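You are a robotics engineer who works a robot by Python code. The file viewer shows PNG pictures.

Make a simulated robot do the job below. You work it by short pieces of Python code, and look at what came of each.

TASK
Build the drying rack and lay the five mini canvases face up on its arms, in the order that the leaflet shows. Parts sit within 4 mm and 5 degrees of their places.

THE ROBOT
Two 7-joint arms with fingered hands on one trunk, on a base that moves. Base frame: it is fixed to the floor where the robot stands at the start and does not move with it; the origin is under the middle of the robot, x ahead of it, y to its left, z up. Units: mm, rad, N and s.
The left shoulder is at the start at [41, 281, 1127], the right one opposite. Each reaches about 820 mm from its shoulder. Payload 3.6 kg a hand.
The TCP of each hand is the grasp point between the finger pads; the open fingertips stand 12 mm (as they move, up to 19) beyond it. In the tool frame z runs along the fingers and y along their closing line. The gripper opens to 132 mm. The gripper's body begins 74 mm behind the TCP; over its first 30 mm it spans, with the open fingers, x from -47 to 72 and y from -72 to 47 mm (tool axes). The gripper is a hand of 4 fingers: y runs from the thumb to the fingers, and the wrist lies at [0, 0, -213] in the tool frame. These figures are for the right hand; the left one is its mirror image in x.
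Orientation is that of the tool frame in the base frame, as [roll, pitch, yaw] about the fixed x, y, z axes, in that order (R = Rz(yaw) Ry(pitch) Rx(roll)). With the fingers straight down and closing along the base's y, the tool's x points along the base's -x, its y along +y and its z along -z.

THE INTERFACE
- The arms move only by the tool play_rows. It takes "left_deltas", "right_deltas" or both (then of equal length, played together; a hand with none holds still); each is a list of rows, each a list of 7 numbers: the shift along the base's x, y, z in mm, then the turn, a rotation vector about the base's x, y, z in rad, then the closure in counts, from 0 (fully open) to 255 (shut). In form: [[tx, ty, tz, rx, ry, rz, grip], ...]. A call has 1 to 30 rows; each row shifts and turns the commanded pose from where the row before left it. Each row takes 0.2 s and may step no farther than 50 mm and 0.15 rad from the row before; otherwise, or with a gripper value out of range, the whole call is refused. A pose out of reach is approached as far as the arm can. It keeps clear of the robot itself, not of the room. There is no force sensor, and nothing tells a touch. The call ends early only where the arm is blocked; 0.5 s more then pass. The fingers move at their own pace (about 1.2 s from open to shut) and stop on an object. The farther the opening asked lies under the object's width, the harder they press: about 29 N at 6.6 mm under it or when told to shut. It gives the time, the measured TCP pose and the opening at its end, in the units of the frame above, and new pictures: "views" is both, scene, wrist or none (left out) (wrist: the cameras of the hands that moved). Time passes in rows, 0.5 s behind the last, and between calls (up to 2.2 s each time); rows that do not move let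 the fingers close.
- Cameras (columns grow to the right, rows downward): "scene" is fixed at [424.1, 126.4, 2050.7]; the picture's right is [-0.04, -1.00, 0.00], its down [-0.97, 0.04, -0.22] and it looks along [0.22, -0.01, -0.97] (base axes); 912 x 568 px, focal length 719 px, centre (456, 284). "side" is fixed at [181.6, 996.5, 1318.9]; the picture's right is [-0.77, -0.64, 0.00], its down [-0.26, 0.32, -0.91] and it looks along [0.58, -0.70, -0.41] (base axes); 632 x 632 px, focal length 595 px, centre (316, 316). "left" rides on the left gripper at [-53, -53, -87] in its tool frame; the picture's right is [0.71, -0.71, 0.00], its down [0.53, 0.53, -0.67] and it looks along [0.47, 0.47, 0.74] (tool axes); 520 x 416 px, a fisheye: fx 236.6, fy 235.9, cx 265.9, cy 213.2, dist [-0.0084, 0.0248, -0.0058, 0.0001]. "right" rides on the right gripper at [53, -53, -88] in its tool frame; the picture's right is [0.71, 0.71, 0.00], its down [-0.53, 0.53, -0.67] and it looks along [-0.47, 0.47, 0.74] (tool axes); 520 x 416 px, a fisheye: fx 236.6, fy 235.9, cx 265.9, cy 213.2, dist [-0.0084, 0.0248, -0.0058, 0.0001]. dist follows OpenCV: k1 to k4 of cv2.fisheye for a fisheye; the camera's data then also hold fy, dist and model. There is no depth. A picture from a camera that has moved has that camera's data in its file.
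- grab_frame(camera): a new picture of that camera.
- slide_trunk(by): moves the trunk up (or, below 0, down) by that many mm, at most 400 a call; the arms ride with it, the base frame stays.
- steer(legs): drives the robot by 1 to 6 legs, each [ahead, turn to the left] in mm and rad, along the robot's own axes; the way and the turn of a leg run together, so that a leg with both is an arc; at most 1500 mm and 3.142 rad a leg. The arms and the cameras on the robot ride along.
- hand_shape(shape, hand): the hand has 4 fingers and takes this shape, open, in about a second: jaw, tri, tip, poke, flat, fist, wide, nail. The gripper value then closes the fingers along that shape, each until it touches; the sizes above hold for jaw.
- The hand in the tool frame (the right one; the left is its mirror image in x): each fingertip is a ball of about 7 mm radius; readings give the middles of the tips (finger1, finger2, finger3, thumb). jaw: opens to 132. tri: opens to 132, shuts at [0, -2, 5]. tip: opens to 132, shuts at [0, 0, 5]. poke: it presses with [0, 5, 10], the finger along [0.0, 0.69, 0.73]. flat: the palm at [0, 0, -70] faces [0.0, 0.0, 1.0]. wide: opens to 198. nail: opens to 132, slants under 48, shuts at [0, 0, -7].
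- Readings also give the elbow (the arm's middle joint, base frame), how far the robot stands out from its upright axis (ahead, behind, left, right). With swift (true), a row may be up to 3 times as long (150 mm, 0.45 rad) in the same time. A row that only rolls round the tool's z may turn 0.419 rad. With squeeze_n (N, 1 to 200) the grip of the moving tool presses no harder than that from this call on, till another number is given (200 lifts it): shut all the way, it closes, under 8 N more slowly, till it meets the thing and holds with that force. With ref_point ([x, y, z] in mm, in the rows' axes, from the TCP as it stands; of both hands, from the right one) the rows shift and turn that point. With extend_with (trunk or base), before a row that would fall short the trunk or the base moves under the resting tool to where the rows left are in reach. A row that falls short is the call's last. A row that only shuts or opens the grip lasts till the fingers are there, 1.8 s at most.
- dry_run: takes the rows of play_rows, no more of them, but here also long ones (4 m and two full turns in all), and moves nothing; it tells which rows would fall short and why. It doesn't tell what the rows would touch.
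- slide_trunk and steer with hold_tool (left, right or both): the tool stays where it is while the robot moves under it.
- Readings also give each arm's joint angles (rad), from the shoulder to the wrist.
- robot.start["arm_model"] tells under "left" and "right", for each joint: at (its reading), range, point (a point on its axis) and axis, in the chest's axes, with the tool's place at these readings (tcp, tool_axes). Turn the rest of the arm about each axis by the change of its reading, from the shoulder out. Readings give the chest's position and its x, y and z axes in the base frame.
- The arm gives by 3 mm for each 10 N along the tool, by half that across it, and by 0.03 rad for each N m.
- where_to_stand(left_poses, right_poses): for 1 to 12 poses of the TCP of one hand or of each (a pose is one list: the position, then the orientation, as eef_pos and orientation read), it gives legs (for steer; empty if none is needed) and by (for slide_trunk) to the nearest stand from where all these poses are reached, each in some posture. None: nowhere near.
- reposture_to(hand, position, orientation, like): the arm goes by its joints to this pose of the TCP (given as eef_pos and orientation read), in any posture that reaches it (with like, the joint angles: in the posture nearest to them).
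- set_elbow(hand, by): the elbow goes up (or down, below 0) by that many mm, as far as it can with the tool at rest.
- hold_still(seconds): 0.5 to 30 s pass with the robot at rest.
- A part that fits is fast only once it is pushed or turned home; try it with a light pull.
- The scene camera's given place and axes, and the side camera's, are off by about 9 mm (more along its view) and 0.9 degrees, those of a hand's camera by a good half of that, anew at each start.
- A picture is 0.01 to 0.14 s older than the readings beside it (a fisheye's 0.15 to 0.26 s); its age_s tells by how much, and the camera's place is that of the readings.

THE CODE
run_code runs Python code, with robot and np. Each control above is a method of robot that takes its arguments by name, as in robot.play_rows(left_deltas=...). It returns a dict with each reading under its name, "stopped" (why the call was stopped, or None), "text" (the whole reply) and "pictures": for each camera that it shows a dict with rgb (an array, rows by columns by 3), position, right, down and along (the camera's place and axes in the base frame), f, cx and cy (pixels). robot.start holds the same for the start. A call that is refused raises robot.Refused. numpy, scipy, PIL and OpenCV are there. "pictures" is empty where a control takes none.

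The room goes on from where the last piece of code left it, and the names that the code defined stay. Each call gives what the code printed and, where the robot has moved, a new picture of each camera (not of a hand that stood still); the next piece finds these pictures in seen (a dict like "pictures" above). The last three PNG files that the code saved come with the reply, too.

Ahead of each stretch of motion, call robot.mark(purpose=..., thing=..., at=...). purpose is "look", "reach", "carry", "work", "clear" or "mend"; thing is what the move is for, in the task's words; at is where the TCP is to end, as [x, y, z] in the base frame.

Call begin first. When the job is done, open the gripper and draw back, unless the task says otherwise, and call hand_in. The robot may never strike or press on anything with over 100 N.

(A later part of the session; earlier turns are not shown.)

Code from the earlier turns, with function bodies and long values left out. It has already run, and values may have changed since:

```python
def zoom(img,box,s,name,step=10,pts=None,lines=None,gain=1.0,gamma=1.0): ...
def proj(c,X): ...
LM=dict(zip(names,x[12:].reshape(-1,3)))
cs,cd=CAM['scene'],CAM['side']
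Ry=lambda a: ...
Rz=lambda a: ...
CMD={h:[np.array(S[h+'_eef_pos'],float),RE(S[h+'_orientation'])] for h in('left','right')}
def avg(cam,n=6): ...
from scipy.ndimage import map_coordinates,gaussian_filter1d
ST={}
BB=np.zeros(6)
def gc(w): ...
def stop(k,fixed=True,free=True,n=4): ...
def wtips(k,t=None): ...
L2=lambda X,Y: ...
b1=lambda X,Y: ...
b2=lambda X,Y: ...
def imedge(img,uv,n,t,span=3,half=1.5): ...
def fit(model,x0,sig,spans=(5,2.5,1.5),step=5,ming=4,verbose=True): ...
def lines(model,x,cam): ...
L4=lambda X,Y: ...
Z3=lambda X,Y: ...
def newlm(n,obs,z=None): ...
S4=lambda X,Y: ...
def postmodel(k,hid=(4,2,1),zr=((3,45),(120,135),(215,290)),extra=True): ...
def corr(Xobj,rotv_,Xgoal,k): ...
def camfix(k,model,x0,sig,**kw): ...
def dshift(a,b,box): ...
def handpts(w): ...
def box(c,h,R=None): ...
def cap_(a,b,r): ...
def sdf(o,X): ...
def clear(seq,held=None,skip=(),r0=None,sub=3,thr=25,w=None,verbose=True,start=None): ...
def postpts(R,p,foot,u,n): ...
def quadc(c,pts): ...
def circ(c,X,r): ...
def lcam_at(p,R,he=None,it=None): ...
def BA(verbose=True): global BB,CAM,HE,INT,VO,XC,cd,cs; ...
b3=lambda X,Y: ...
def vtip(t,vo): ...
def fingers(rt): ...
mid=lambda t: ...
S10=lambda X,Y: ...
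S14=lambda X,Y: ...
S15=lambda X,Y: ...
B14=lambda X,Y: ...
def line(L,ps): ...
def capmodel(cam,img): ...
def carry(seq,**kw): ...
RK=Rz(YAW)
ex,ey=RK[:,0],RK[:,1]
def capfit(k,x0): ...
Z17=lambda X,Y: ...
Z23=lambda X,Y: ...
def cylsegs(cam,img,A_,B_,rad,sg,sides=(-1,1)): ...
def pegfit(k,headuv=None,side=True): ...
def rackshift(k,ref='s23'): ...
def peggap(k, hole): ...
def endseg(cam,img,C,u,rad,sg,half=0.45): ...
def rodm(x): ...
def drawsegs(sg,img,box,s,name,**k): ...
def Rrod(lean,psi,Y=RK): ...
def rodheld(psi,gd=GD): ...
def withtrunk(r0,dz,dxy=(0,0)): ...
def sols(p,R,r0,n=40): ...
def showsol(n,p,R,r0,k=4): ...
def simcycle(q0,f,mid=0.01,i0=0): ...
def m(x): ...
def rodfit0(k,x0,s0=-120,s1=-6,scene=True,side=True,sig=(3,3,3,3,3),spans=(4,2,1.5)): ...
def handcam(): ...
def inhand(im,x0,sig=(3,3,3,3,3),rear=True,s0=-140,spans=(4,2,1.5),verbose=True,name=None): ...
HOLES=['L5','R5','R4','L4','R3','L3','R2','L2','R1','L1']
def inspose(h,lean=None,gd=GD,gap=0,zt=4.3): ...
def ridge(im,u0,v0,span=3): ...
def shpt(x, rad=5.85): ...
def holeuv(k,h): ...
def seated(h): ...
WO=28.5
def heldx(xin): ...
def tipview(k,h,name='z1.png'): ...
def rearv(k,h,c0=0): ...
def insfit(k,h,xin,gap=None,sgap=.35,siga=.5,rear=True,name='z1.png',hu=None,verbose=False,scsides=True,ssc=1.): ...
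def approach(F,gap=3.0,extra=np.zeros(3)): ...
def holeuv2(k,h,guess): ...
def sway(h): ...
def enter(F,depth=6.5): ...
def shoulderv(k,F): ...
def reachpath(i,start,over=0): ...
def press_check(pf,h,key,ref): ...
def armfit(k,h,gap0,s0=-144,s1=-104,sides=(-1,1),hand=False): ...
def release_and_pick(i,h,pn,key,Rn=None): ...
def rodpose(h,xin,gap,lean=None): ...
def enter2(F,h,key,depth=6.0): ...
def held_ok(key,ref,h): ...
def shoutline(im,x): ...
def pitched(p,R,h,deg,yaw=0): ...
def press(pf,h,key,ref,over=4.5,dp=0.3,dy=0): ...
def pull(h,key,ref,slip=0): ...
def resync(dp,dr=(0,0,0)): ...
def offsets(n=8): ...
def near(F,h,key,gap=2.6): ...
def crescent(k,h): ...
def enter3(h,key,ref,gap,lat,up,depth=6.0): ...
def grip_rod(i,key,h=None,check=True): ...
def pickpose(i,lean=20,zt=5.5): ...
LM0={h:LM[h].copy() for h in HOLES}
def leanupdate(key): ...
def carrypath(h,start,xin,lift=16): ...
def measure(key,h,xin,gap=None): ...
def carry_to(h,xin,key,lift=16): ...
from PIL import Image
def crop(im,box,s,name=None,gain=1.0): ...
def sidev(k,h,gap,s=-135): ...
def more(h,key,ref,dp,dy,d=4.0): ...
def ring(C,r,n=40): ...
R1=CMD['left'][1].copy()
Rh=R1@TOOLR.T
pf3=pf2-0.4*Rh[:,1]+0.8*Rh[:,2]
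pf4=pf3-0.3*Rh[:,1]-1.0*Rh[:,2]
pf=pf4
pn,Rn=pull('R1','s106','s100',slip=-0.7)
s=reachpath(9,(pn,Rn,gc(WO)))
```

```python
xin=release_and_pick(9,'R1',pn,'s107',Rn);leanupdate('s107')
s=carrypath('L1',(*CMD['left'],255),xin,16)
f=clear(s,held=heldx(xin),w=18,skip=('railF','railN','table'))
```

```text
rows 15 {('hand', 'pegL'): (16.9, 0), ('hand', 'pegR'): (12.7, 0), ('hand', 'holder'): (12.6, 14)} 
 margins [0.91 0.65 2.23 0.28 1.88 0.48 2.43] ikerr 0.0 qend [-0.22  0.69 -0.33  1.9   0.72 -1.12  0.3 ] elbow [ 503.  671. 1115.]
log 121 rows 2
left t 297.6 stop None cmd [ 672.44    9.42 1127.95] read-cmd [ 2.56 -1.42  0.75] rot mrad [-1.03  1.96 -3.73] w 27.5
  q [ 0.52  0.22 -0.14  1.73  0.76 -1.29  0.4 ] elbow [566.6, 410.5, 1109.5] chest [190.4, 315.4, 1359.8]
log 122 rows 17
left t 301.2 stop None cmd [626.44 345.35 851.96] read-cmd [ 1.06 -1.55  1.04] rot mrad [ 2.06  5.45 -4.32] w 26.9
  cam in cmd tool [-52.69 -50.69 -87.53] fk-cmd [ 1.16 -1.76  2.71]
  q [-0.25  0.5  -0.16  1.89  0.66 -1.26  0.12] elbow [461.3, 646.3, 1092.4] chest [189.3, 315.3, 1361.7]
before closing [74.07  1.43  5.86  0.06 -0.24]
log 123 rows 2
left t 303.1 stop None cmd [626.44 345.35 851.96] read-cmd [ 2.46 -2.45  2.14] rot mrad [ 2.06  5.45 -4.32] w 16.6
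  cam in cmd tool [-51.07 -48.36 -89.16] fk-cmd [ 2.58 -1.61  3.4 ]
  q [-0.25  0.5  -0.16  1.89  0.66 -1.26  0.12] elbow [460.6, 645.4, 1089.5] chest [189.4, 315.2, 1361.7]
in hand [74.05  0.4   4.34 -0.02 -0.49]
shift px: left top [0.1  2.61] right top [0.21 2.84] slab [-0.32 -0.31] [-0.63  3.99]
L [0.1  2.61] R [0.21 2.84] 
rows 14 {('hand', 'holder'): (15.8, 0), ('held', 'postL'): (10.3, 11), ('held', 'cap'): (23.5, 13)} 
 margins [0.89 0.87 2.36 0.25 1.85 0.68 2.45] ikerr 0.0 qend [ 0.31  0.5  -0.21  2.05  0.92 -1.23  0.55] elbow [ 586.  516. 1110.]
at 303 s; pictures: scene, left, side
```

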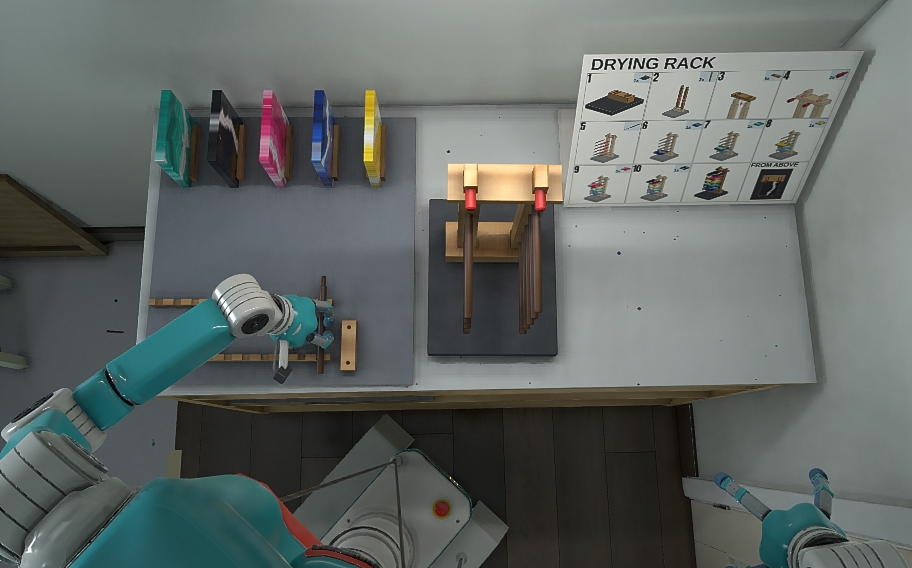

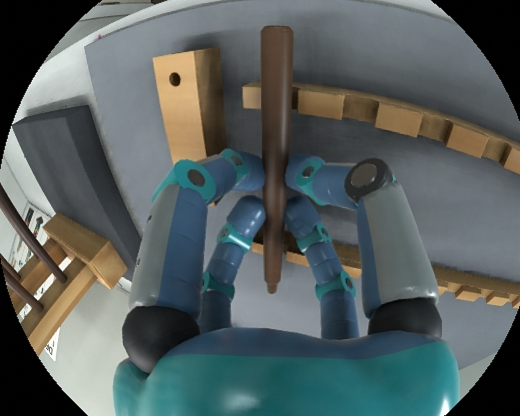

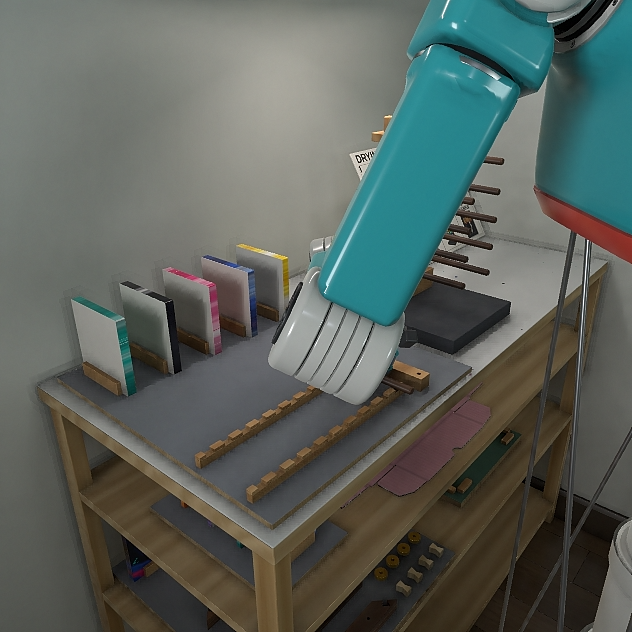

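```python
F=carry_to('L1',xin,'s108')
def rings(k,xx,g,la,up,name='z2.png'):
    hc=handcam();u=Rz(xx[3])@Ry(xx[4])@np.array([1.,0,0]);tip=np.array([0,xx[1],-xx[2]])+u*(xx[0]+18)
    a=zoom(ST[k]['img'],(258,278,284,304),22,None,step=5,gain=1.8,lines=[ring(tip,3.2),ring(tip+np.array([g,-la,-up]),4.1)])
    b=zoom(ST[k]['img'],(258,278,284,304),22,None,step=5,gain=1.8)
    Image.fromarray(np.hstack([np.array(a),np.array(b)])).save(name)
rings('s108',F['x'],F['gap'],F['lat'],F['up'])
```

```text
rows 14 {('hand', 'holder'): (15.8, 0), ('held', 'postL'): (10.3, 11), ('held', 'cap'): (23.5, 13)} 
 margins [0.89 0.87 2.36 0.25 1.85 0.68 2.45] ikerr 0.0 qend [ 0.31  0.5  -0.21  2.05  0.92 -1.23  0.55] elbow [ 586.  516. 1110.]
log 124 rows 14
left t 306.4 stop None cmd [ 650.95  100.36 1128.73] read-cmd [ 2.05 -0.66  0.07] rot mrad [-0.16 -1.09 -1.32] w 16.4
  cam in cmd tool [-51.79 -50.48 -87.19] fk-cmd [ 3.93 -0.26  2.75]
  q [ 0.3   0.34 -0.08  2.05  0.86 -1.38  0.43] elbow [555.9, 485.7, 1087.5] chest [190.7, 315.7, 1360.6]
hole [272.24 293.07] tip edge 295.42 (pick 293.49) in hand [74.21  0.29  4.36  0.22 -1.98] 
 gap by arm 6.56 by rear end 11.06 used 6.56  lat -0.48 up 3.30 -> y 2.43 rod yaw,pitch [ 1.32 -0.18]
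 scene hole at [469.12 202.33] spigot expected u 467.35 tip top v 205.60 shoulder v 219.07
at 306 s; pictures: scene, left, side, z1.png, z2.png
```

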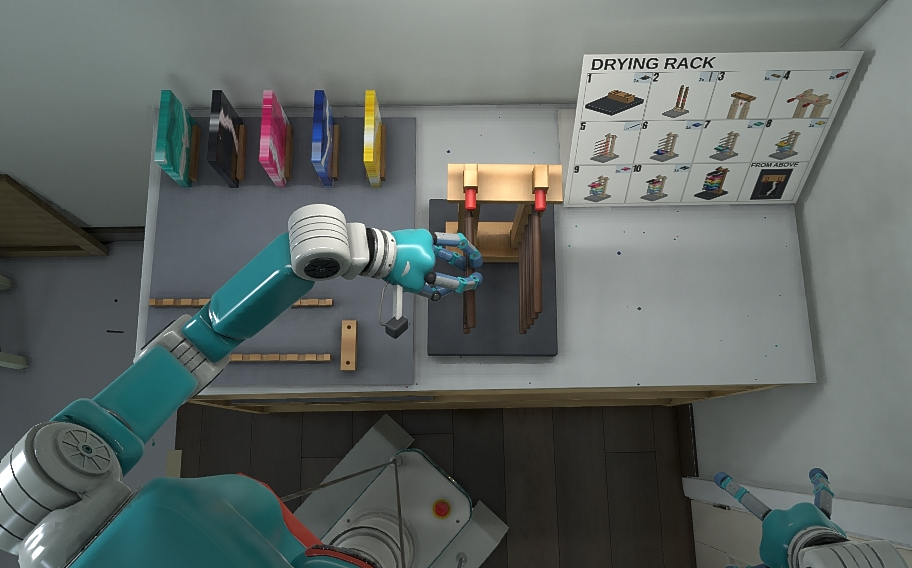

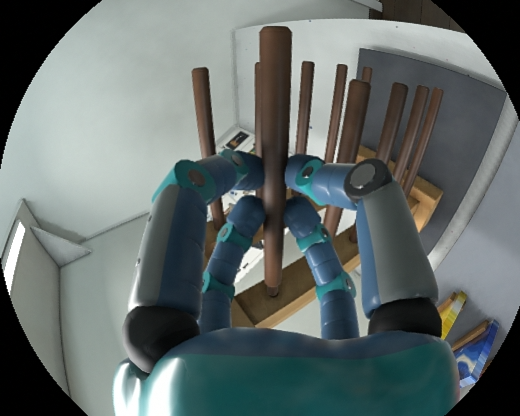

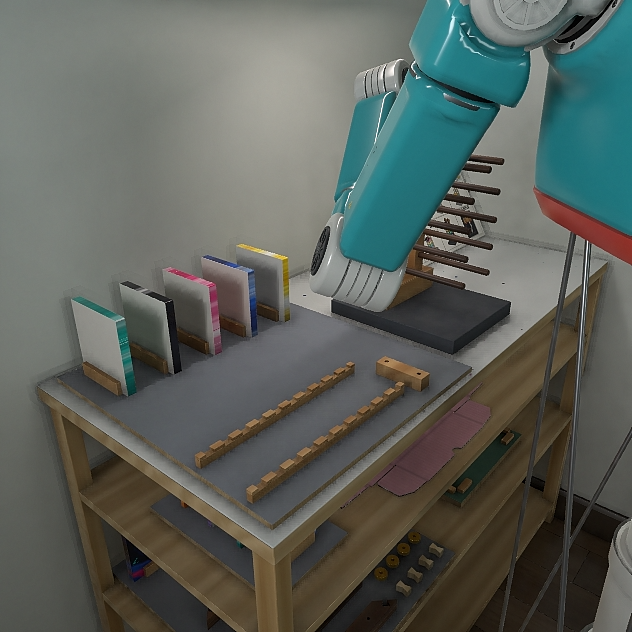

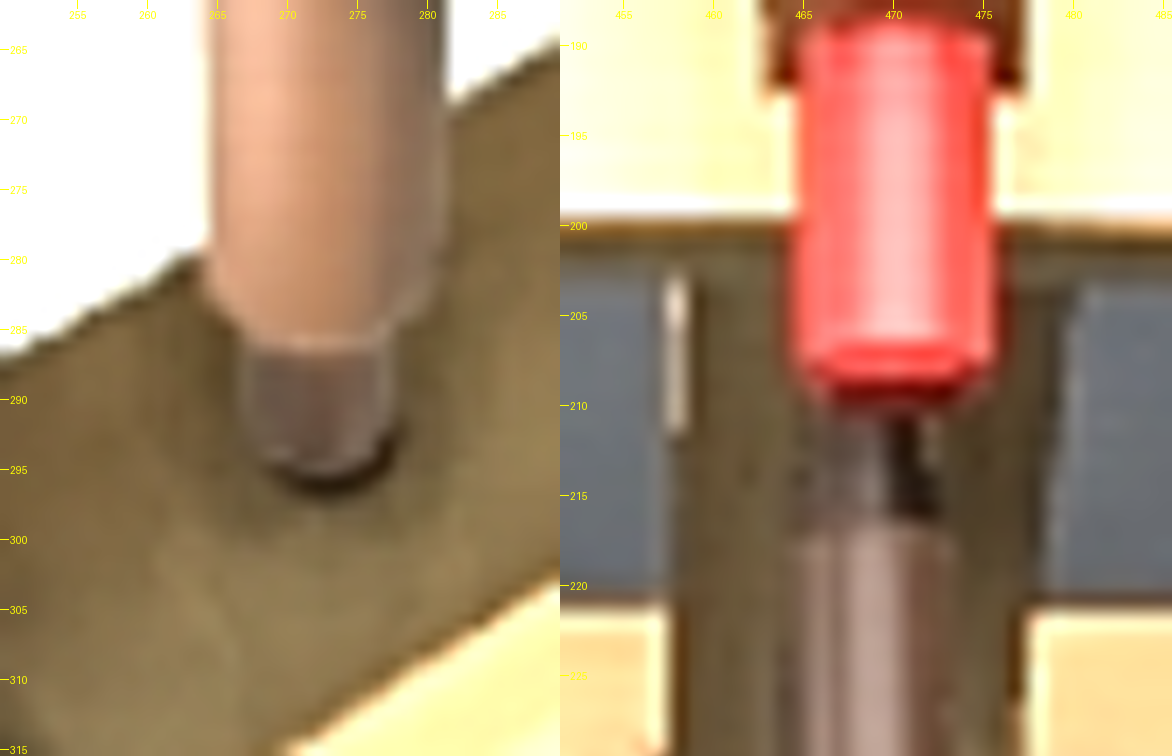

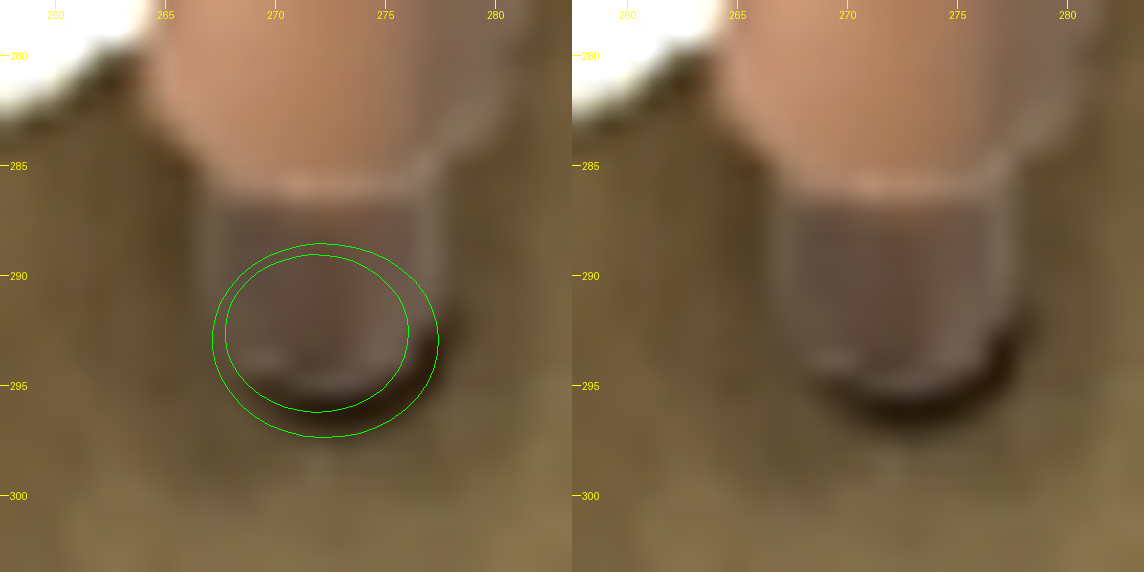

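```python
pf=enter3('L1','s109','s108',3.3,-0.85,0.75,depth=7.5)
print('seated L2',armfit('s107','L2',0,sides=(1,)),'held',armfit('s109','L1',8,sides=(1,)))
zoom(ST['s109']['sd'],(430,140,520,300),6,'z2.png',pts=[proj(cd,LM[h]-150*ex) for h in HOLES])
```

```text
log 125 rows 6
left t 308.1 stop None cmd [ 664.39   99.73 1127.61] read-cmd [ 3.51 -1.23  0.29] rot mrad [-0.16 -1.09 -1.32] w 15.2
  cam in cmd tool [-51.79 -49.8  -86.74] fk-cmd [ 3.07 -0.21  2.34]
  q [ 0.32  0.35 -0.07  2.    0.89 -1.36  0.41] elbow [560.7, 484.1, 1092.2] chest [190.5, 315.7, 1360.6]
deflection [ 3.08 -0.58  0.09] commanded depth 10.172962456840189
shift px: left top [-0.05 -4.58] right top [-0.05 -1.76] slab [-0.06  0.01] [-0.08 -2.04]
seated L2 [-0.11 -1.05] held [ 1.01 -0.17]
at 308 s; pictures: scene, left, side, z1.png, z2.png
```

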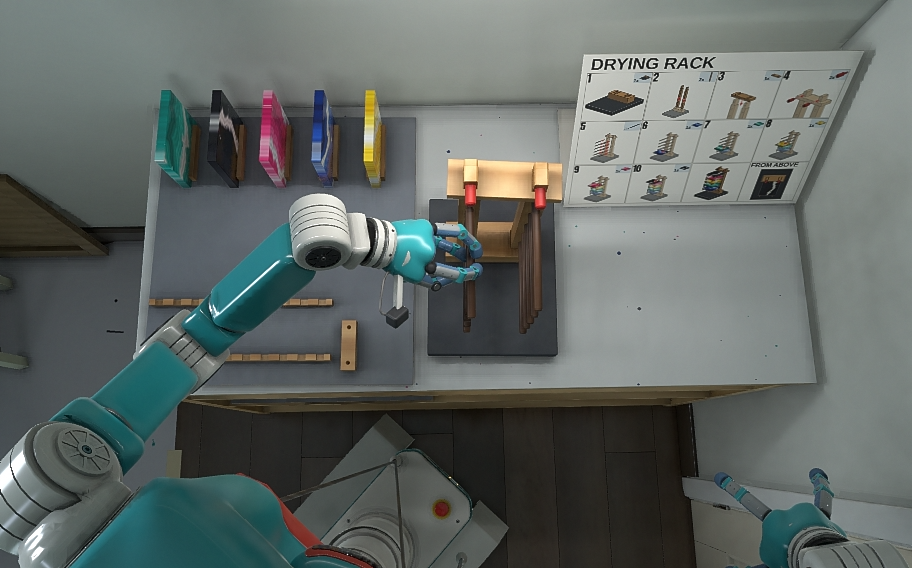

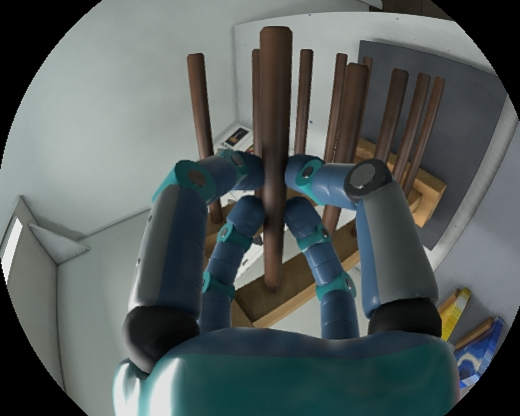

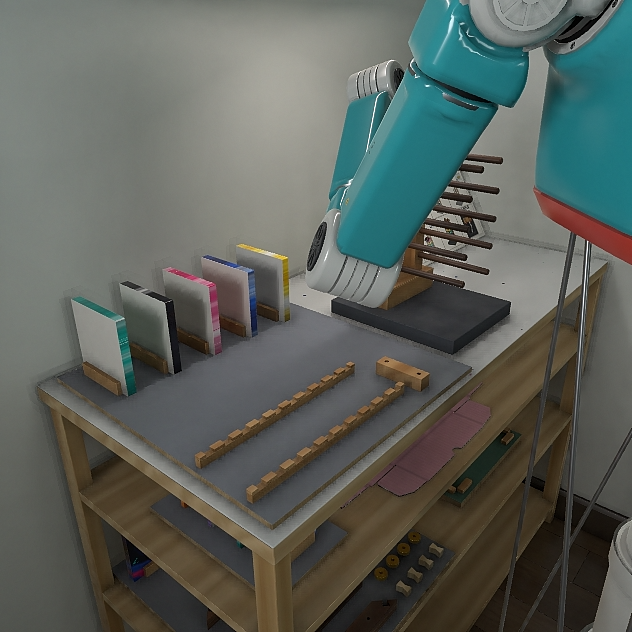

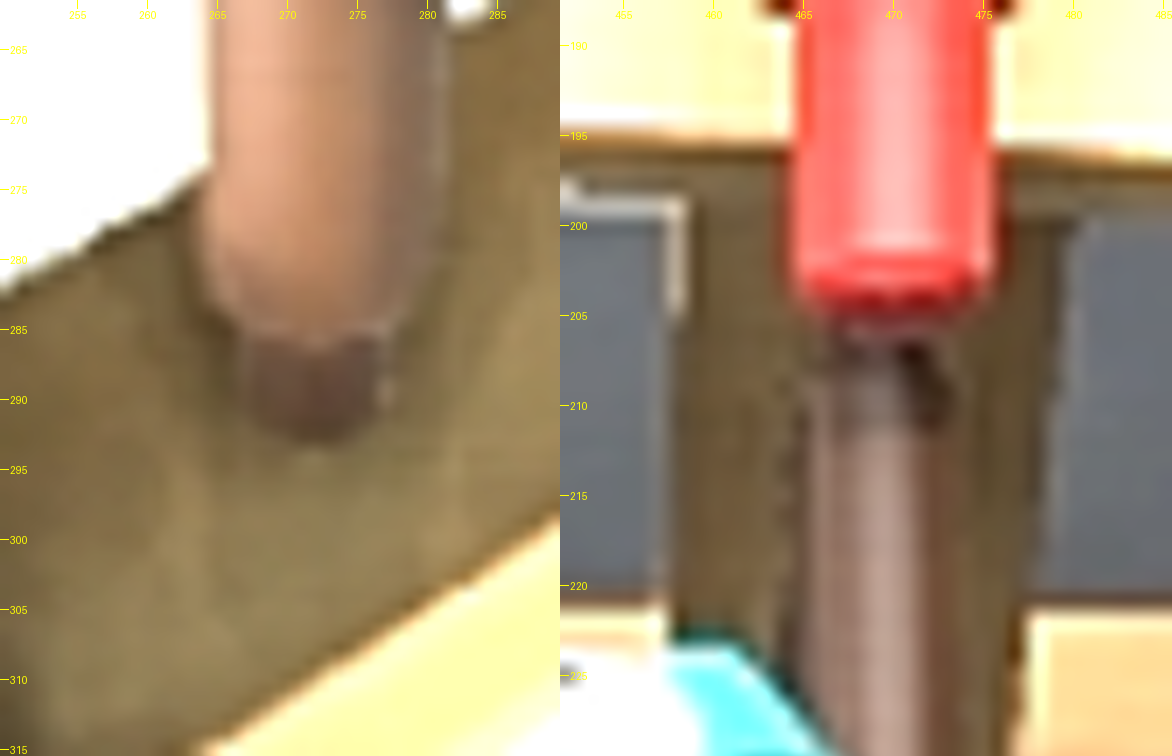

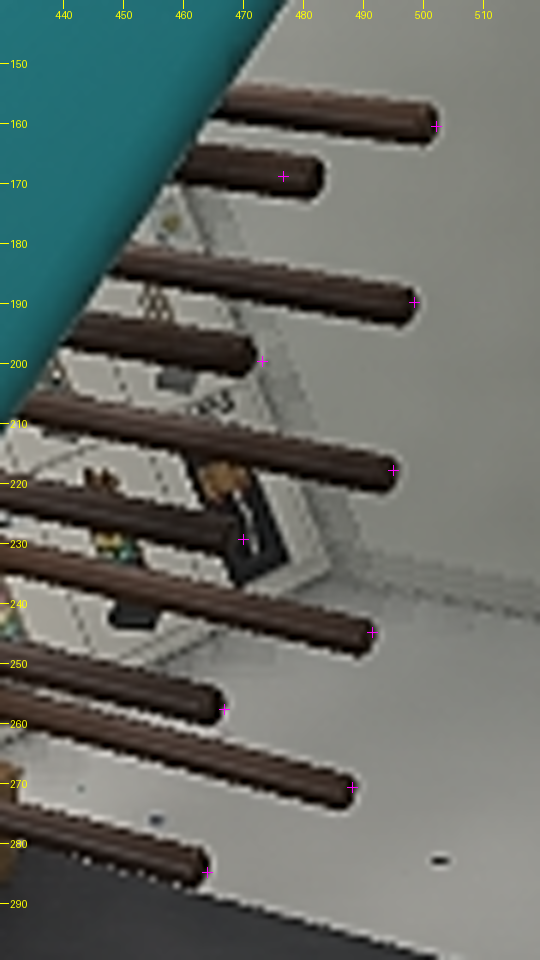

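```python
slip=press(pf,'L1','s110','s108',over=11.5,dp=1.25,dy=-1.0)
print(armfit('s110','L1',0,sides=(1,)))
zoom(ST['s110']['sd'],(430,140,520,300),6,'z2.png',pts=[proj(cd,LM[h]-150*ex) for h in HOLES])
```

```text
log 126 rows 8
left t 310.2 stop None cmd [ 687.7    99.94 1128.99] read-cmd [-2.5  -1.54  1.31] rot mrad [ 0.67  5.06 -5.64] w 15.1
  cam in cmd tool [-55.43 -51.98 -87.61] fk-cmd [-3.64 -1.62  2.96]
  q [ 0.36  0.37 -0.03  1.92  0.97 -1.37  0.36] elbow [570.2, 481.3, 1101.3] chest [187.4, 314.9, 1360.8]
deflection [-2.92 -1.12  1.11]
shift px: left top None right top [-0.32 -4.49] slab [-0.05 -0.14] [-0.08 -4.08]
axial slip -0.78
[0.51 1.58]
at 310 s; pictures: scene, left, side, z1.png, z2.png
```

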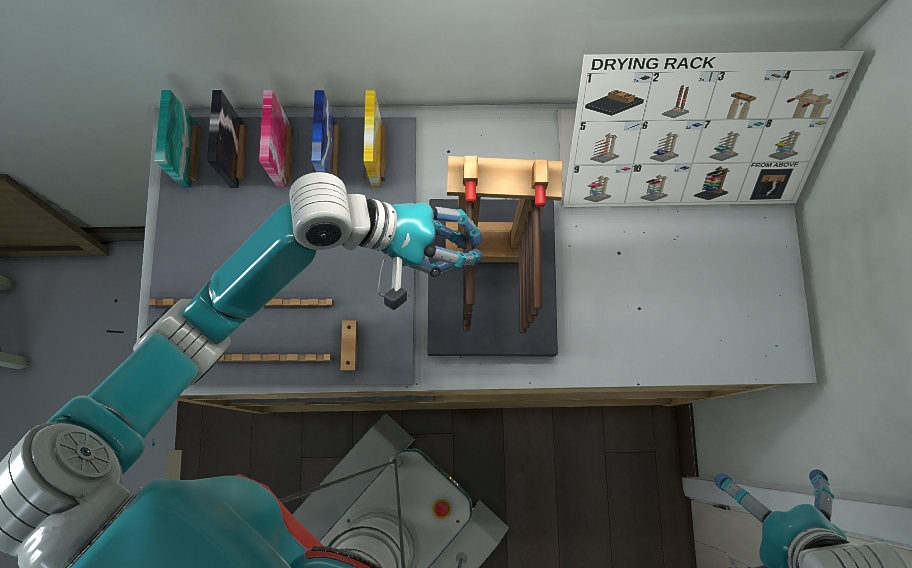

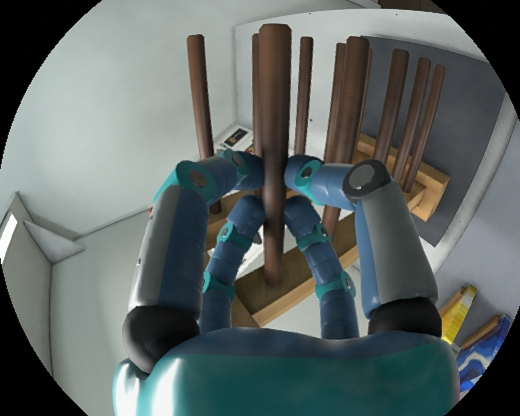

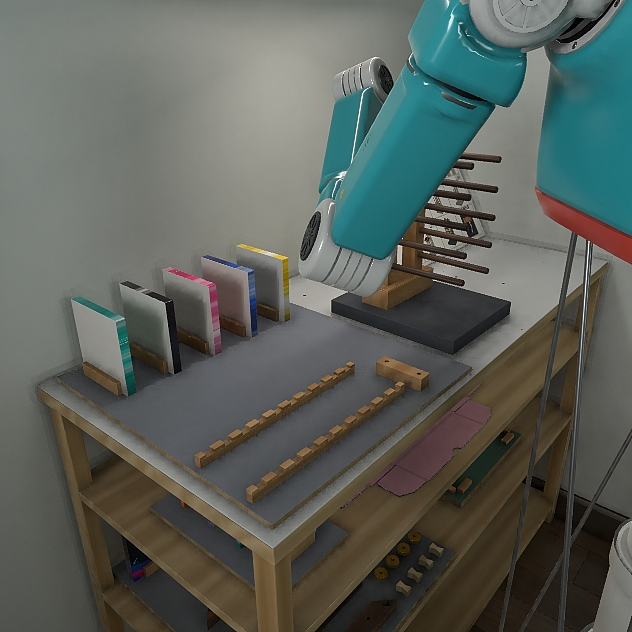

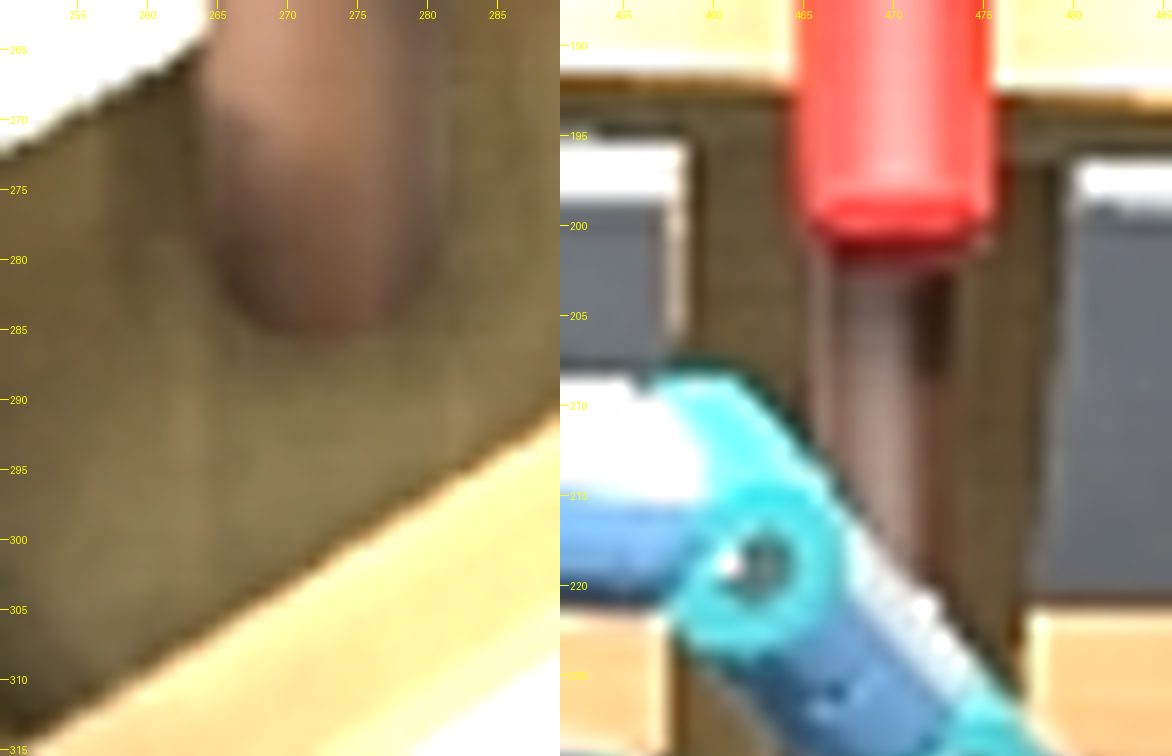

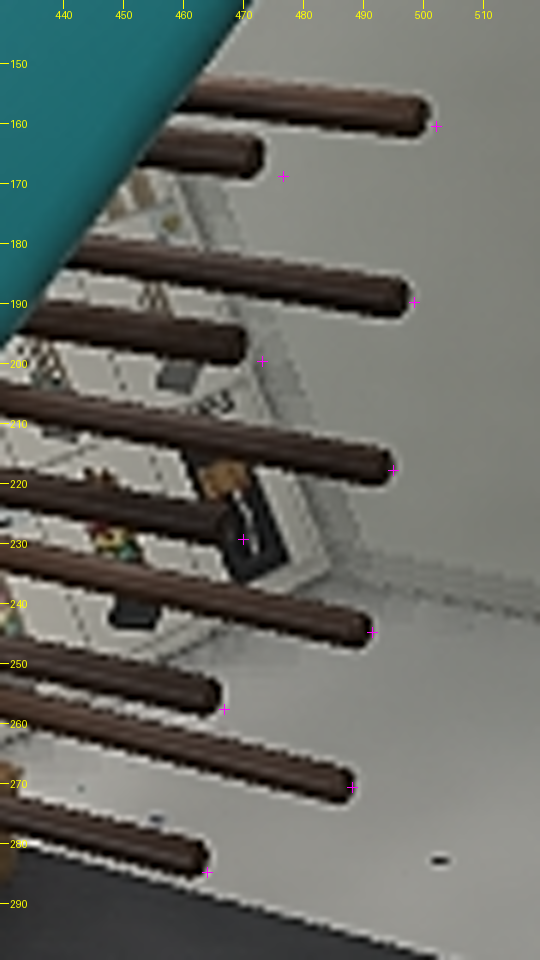

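```python
pn,Rn=pull('L1','s111','s108',slip=-0.3)
print(held_ok('s111','s108','L1'))
zoom(ST['s111']['sd'],(430,140,520,300),6,'z2.png',pts=[proj(cd,LM[h]-150*ex) for h in HOLES])
```

```text
log 127 rows 6
left t 311.9 stop None cmd [ 667.78  100.97 1127.64] read-cmd [ 5.82 -2.57  0.56] rot mrad [ 2.55 -0.5   0.77] w 15.6
  cam in cmd tool [-49.75 -47.78 -86.82] fk-cmd [ 4.7  -1.2   2.76]
  q [ 0.33  0.36 -0.06  1.98  0.92 -1.36  0.39] elbow [567.6, 487.7, 1093.4] chest [189.9, 314.5, 1361.5]
deflection [ 5.43 -1.83  0.35]
shift px: left top [-0.42  1.59] right top [-0.02  0.7 ] slab [-0.01 -0.07] [-0.06  0.37]
post top forward px [-0.42  1.59] pull deflection 5.4
True
at 312 s; pictures: scene, left, side, z1.png, z2.png
```

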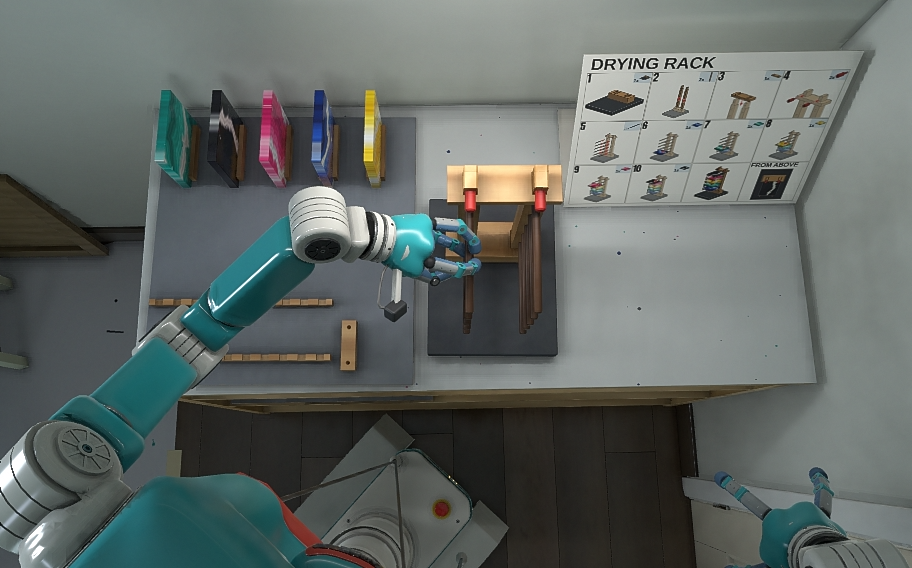

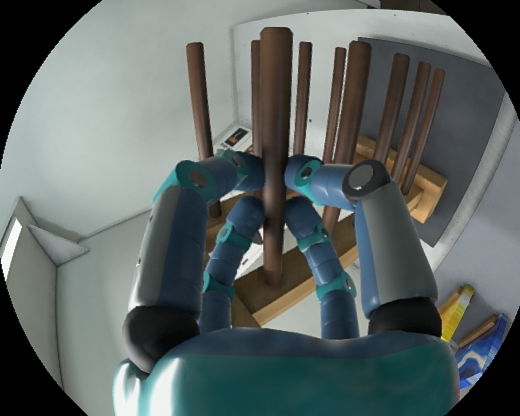

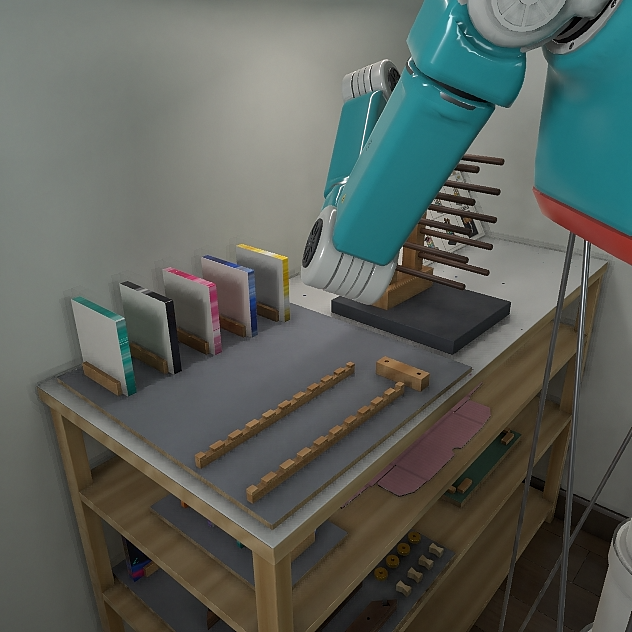

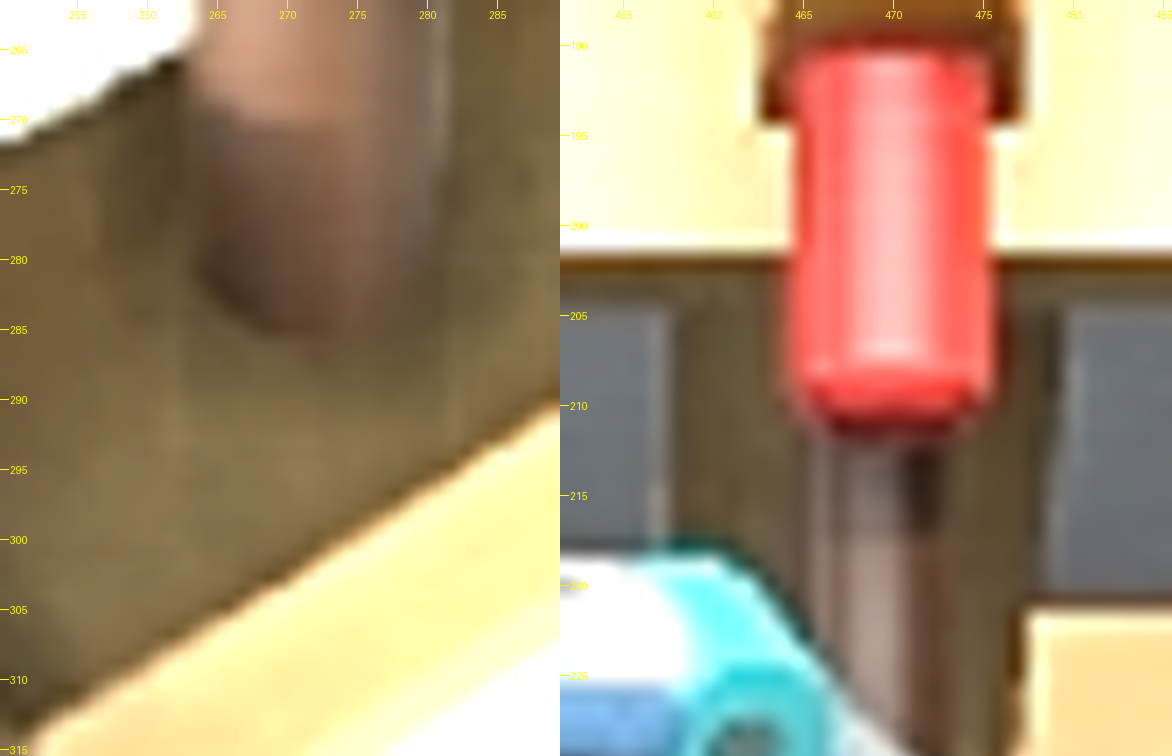

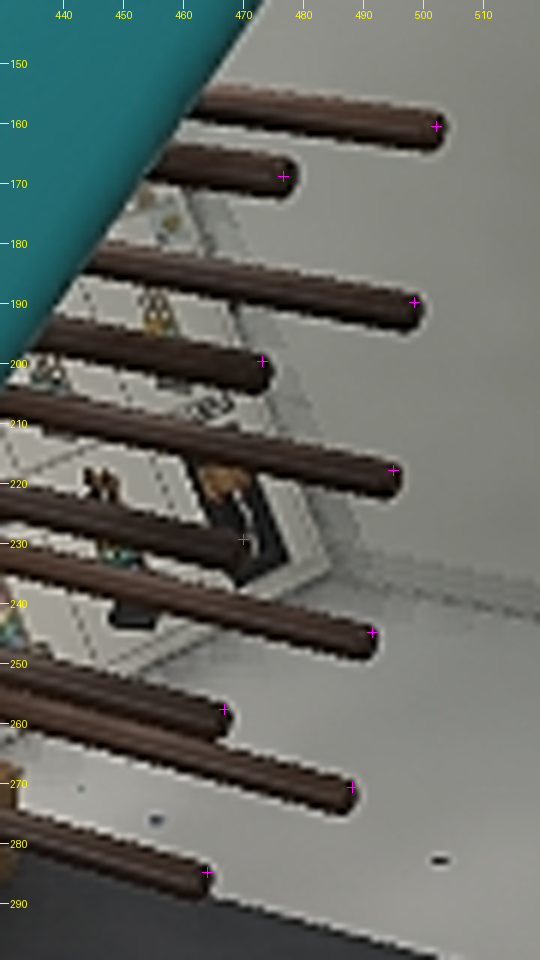

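```python
def ends_side(k):
    a=ST[k]['sd'].astype(float);g=a.mean(2);out={}
    for h in HOLES:
        X=LM0[h]-149.6*ex;uv=proj(cd,X);dv=proj(cd,X-ex)-uv
        best=None
        # centre line first
        vs=np.arange(-5,5,.1);P=uv-12*dv
        pr=np.mean([map_coordinates(g,[P[1]+vs+j*dv[1],np.full_like(vs,P[0]+j*dv[0])],order=1) for j in (-4,0,4)],0)
        d=np.gradient(gaussian_filter1d(pr,3));c=(vs[np.argmin(d)]+vs[np.argmax(d)])/2
        t=np.arange(-12,14,.1);Q=uv+[0,c]+t[:,None]*dv
        pr=np.mean([map_coordinates(g,[Q[:,1]+j,Q[:,0]],order=1) for j in(-1,0,1)],0)
        d=np.gradient(gaussian_filter1d(pr,5));i=np.argmax(d);w=np.clip(d-.5*d[i],0,None)*(np.abs(t-t[i])<4)
        out[h]=(round(float((t*w).sum()/w.sum()),1),round(float(c),1))
    return out
for k in ['s107','s110','s111']: print(k,ends_side(k))
ims=[np.array(zoom(ST[k]['sc'],(455,295,485,340),10,None,gain=2.0)) for k in ['s107','s110','s111']]+[np.array(zoom(ST[k]['sc'],(515,295,545,340),10,None,gain=2.0)) for k in ['s111']]
Image.fromarray(np.hstack(ims)).save('z1.png')
for h in HOLES: print(h,proj(cs,LM0[h]-149.6*ex+[0,0,-4.8]).round(1),end=' ')
ims=[np.array(zoom(ST[k]['img'],(255,268,287,298),6,None,step=5,gain=1.6)) for k in ['s96','s97','s98','s105','s106','s110','s111']]
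Image.fromarray(np.hstack(ims)).save('z2.png')
```

```text
s107 {'L5': (2.1, 1.2), 'R5': (2.6, 1.5), 'R4': (3.4, 1.5), 'L4': (2.7, 1.4), 'R3': (5.0, 1.3), 'L3': (2.7, -2.6), 'R2': (4.7, 1.4), 'L2': (4.5, 1.2), 'R1': (5.4, 0.5), 'L1': (6.4, -0.5)}
s110 {'L5': (-2.3, 2.9), 'R5': (1.5, 0.1), 'R4': (1.4, 0.1), 'L4': (-9.3, 3.3), 'R3': (1.9, -0.0), 'L3': (13.2, -1.2), 'R2': (0.7, -0.1), 'L2': (-2.5, -1.3), 'R1': (0.2, -1.0), 'L1': (-4.4, 0.2)}
s111 {'L5': (2.4, 0.2), 'R5': (2.5, 1.5), 'R4': (3.4, 1.6), 'L4': (3.8, 0.4), 'R3': (5.0, 1.4), 'L3': (2.7, -2.1), 'R2': (5.2, 1.4), 'L2': (-0.9, -2.3), 'R1': (5.6, 0.8), 'L1': (7.2, 0.3)}
L5 [466.  332.6] R5 [522.5 332.9] R4 [525.6 327.8] L4 [466.6 327.5] R3 [529.1 322.3] L3 [467.3 322. ] R2 [532.8 316.3] L2 [468.1 315.9] R1 [536.9 309.7] L1 [468.9 309.3]
at 312 s; pictures: z1.png, z2.png
```

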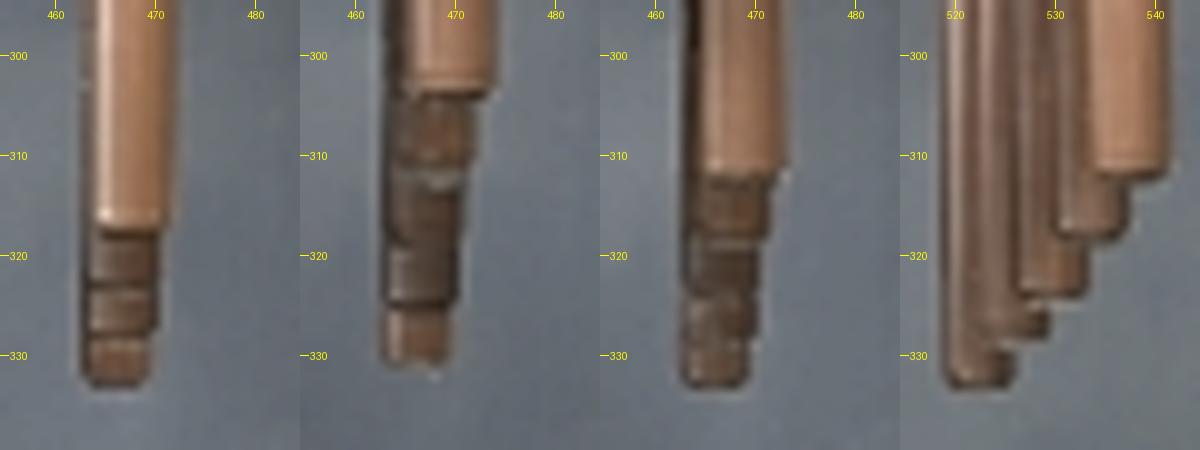

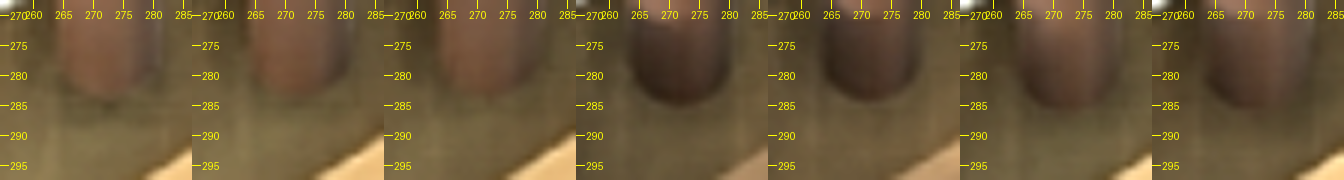

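```python
sc=avg('scene',16)['rgb'];sdp=avg('side',16)['rgb']
zoom(sc,(680,155,805,210),10,'z1.png',step=0)
zoom(sc,(145,80,395,200),5,'z2.png',step=0,gain=1.3)
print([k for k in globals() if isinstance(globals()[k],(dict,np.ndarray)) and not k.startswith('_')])
print({k:(v.get('pc').round().tolist() if 'pc' in v else None) for k,v in list(ST.items())[:45]})
```

```text
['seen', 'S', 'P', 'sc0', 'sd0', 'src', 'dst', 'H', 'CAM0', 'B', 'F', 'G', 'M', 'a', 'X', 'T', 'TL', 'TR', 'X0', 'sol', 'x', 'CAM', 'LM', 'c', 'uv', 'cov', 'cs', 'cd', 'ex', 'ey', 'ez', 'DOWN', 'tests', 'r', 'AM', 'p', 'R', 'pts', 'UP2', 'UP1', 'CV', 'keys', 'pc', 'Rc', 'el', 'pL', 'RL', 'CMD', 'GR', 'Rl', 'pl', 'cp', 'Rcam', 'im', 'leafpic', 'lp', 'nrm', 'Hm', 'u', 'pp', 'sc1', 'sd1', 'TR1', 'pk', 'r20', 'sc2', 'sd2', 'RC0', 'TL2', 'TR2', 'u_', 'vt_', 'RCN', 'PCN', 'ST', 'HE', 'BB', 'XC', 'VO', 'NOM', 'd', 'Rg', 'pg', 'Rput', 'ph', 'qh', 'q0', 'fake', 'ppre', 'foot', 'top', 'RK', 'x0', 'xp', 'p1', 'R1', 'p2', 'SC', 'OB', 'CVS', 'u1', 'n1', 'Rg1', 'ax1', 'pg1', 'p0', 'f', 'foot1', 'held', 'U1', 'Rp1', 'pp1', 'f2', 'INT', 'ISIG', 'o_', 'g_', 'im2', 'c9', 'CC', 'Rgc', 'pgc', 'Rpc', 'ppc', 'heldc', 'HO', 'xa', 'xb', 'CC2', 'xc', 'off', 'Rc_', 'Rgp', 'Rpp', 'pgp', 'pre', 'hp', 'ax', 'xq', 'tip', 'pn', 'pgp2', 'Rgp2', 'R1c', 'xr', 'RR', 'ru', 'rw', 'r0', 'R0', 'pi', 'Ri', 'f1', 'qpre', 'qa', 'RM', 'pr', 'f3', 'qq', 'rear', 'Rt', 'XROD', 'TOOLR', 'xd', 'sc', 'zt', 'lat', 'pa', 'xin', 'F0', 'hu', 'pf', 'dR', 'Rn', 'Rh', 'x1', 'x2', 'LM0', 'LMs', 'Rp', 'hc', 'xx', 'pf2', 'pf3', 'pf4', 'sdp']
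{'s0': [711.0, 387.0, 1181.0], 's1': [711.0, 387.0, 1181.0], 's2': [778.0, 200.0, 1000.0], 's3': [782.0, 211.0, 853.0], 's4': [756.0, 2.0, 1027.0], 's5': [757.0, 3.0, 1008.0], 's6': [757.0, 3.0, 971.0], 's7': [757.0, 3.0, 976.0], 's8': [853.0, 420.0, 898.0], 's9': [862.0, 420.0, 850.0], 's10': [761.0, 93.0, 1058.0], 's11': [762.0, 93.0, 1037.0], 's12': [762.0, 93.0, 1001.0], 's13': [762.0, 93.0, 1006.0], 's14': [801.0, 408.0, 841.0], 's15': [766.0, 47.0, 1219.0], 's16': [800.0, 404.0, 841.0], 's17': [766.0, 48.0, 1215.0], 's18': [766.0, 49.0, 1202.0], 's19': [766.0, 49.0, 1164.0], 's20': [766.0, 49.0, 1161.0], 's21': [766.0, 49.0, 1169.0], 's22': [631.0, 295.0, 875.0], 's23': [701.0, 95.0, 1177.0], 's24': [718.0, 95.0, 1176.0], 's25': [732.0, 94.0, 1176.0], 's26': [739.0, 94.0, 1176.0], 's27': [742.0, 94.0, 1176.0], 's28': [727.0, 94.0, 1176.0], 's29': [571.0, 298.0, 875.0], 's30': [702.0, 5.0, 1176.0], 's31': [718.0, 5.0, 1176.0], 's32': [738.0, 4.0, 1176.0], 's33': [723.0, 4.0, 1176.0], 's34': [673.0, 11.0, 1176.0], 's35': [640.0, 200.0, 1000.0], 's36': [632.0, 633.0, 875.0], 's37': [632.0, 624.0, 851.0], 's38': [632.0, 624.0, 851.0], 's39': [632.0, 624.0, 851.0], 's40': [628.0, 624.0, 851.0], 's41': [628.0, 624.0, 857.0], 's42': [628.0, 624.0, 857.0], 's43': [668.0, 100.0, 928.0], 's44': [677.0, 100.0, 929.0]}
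at 312 s; pictures: z1.png, z2.png
```

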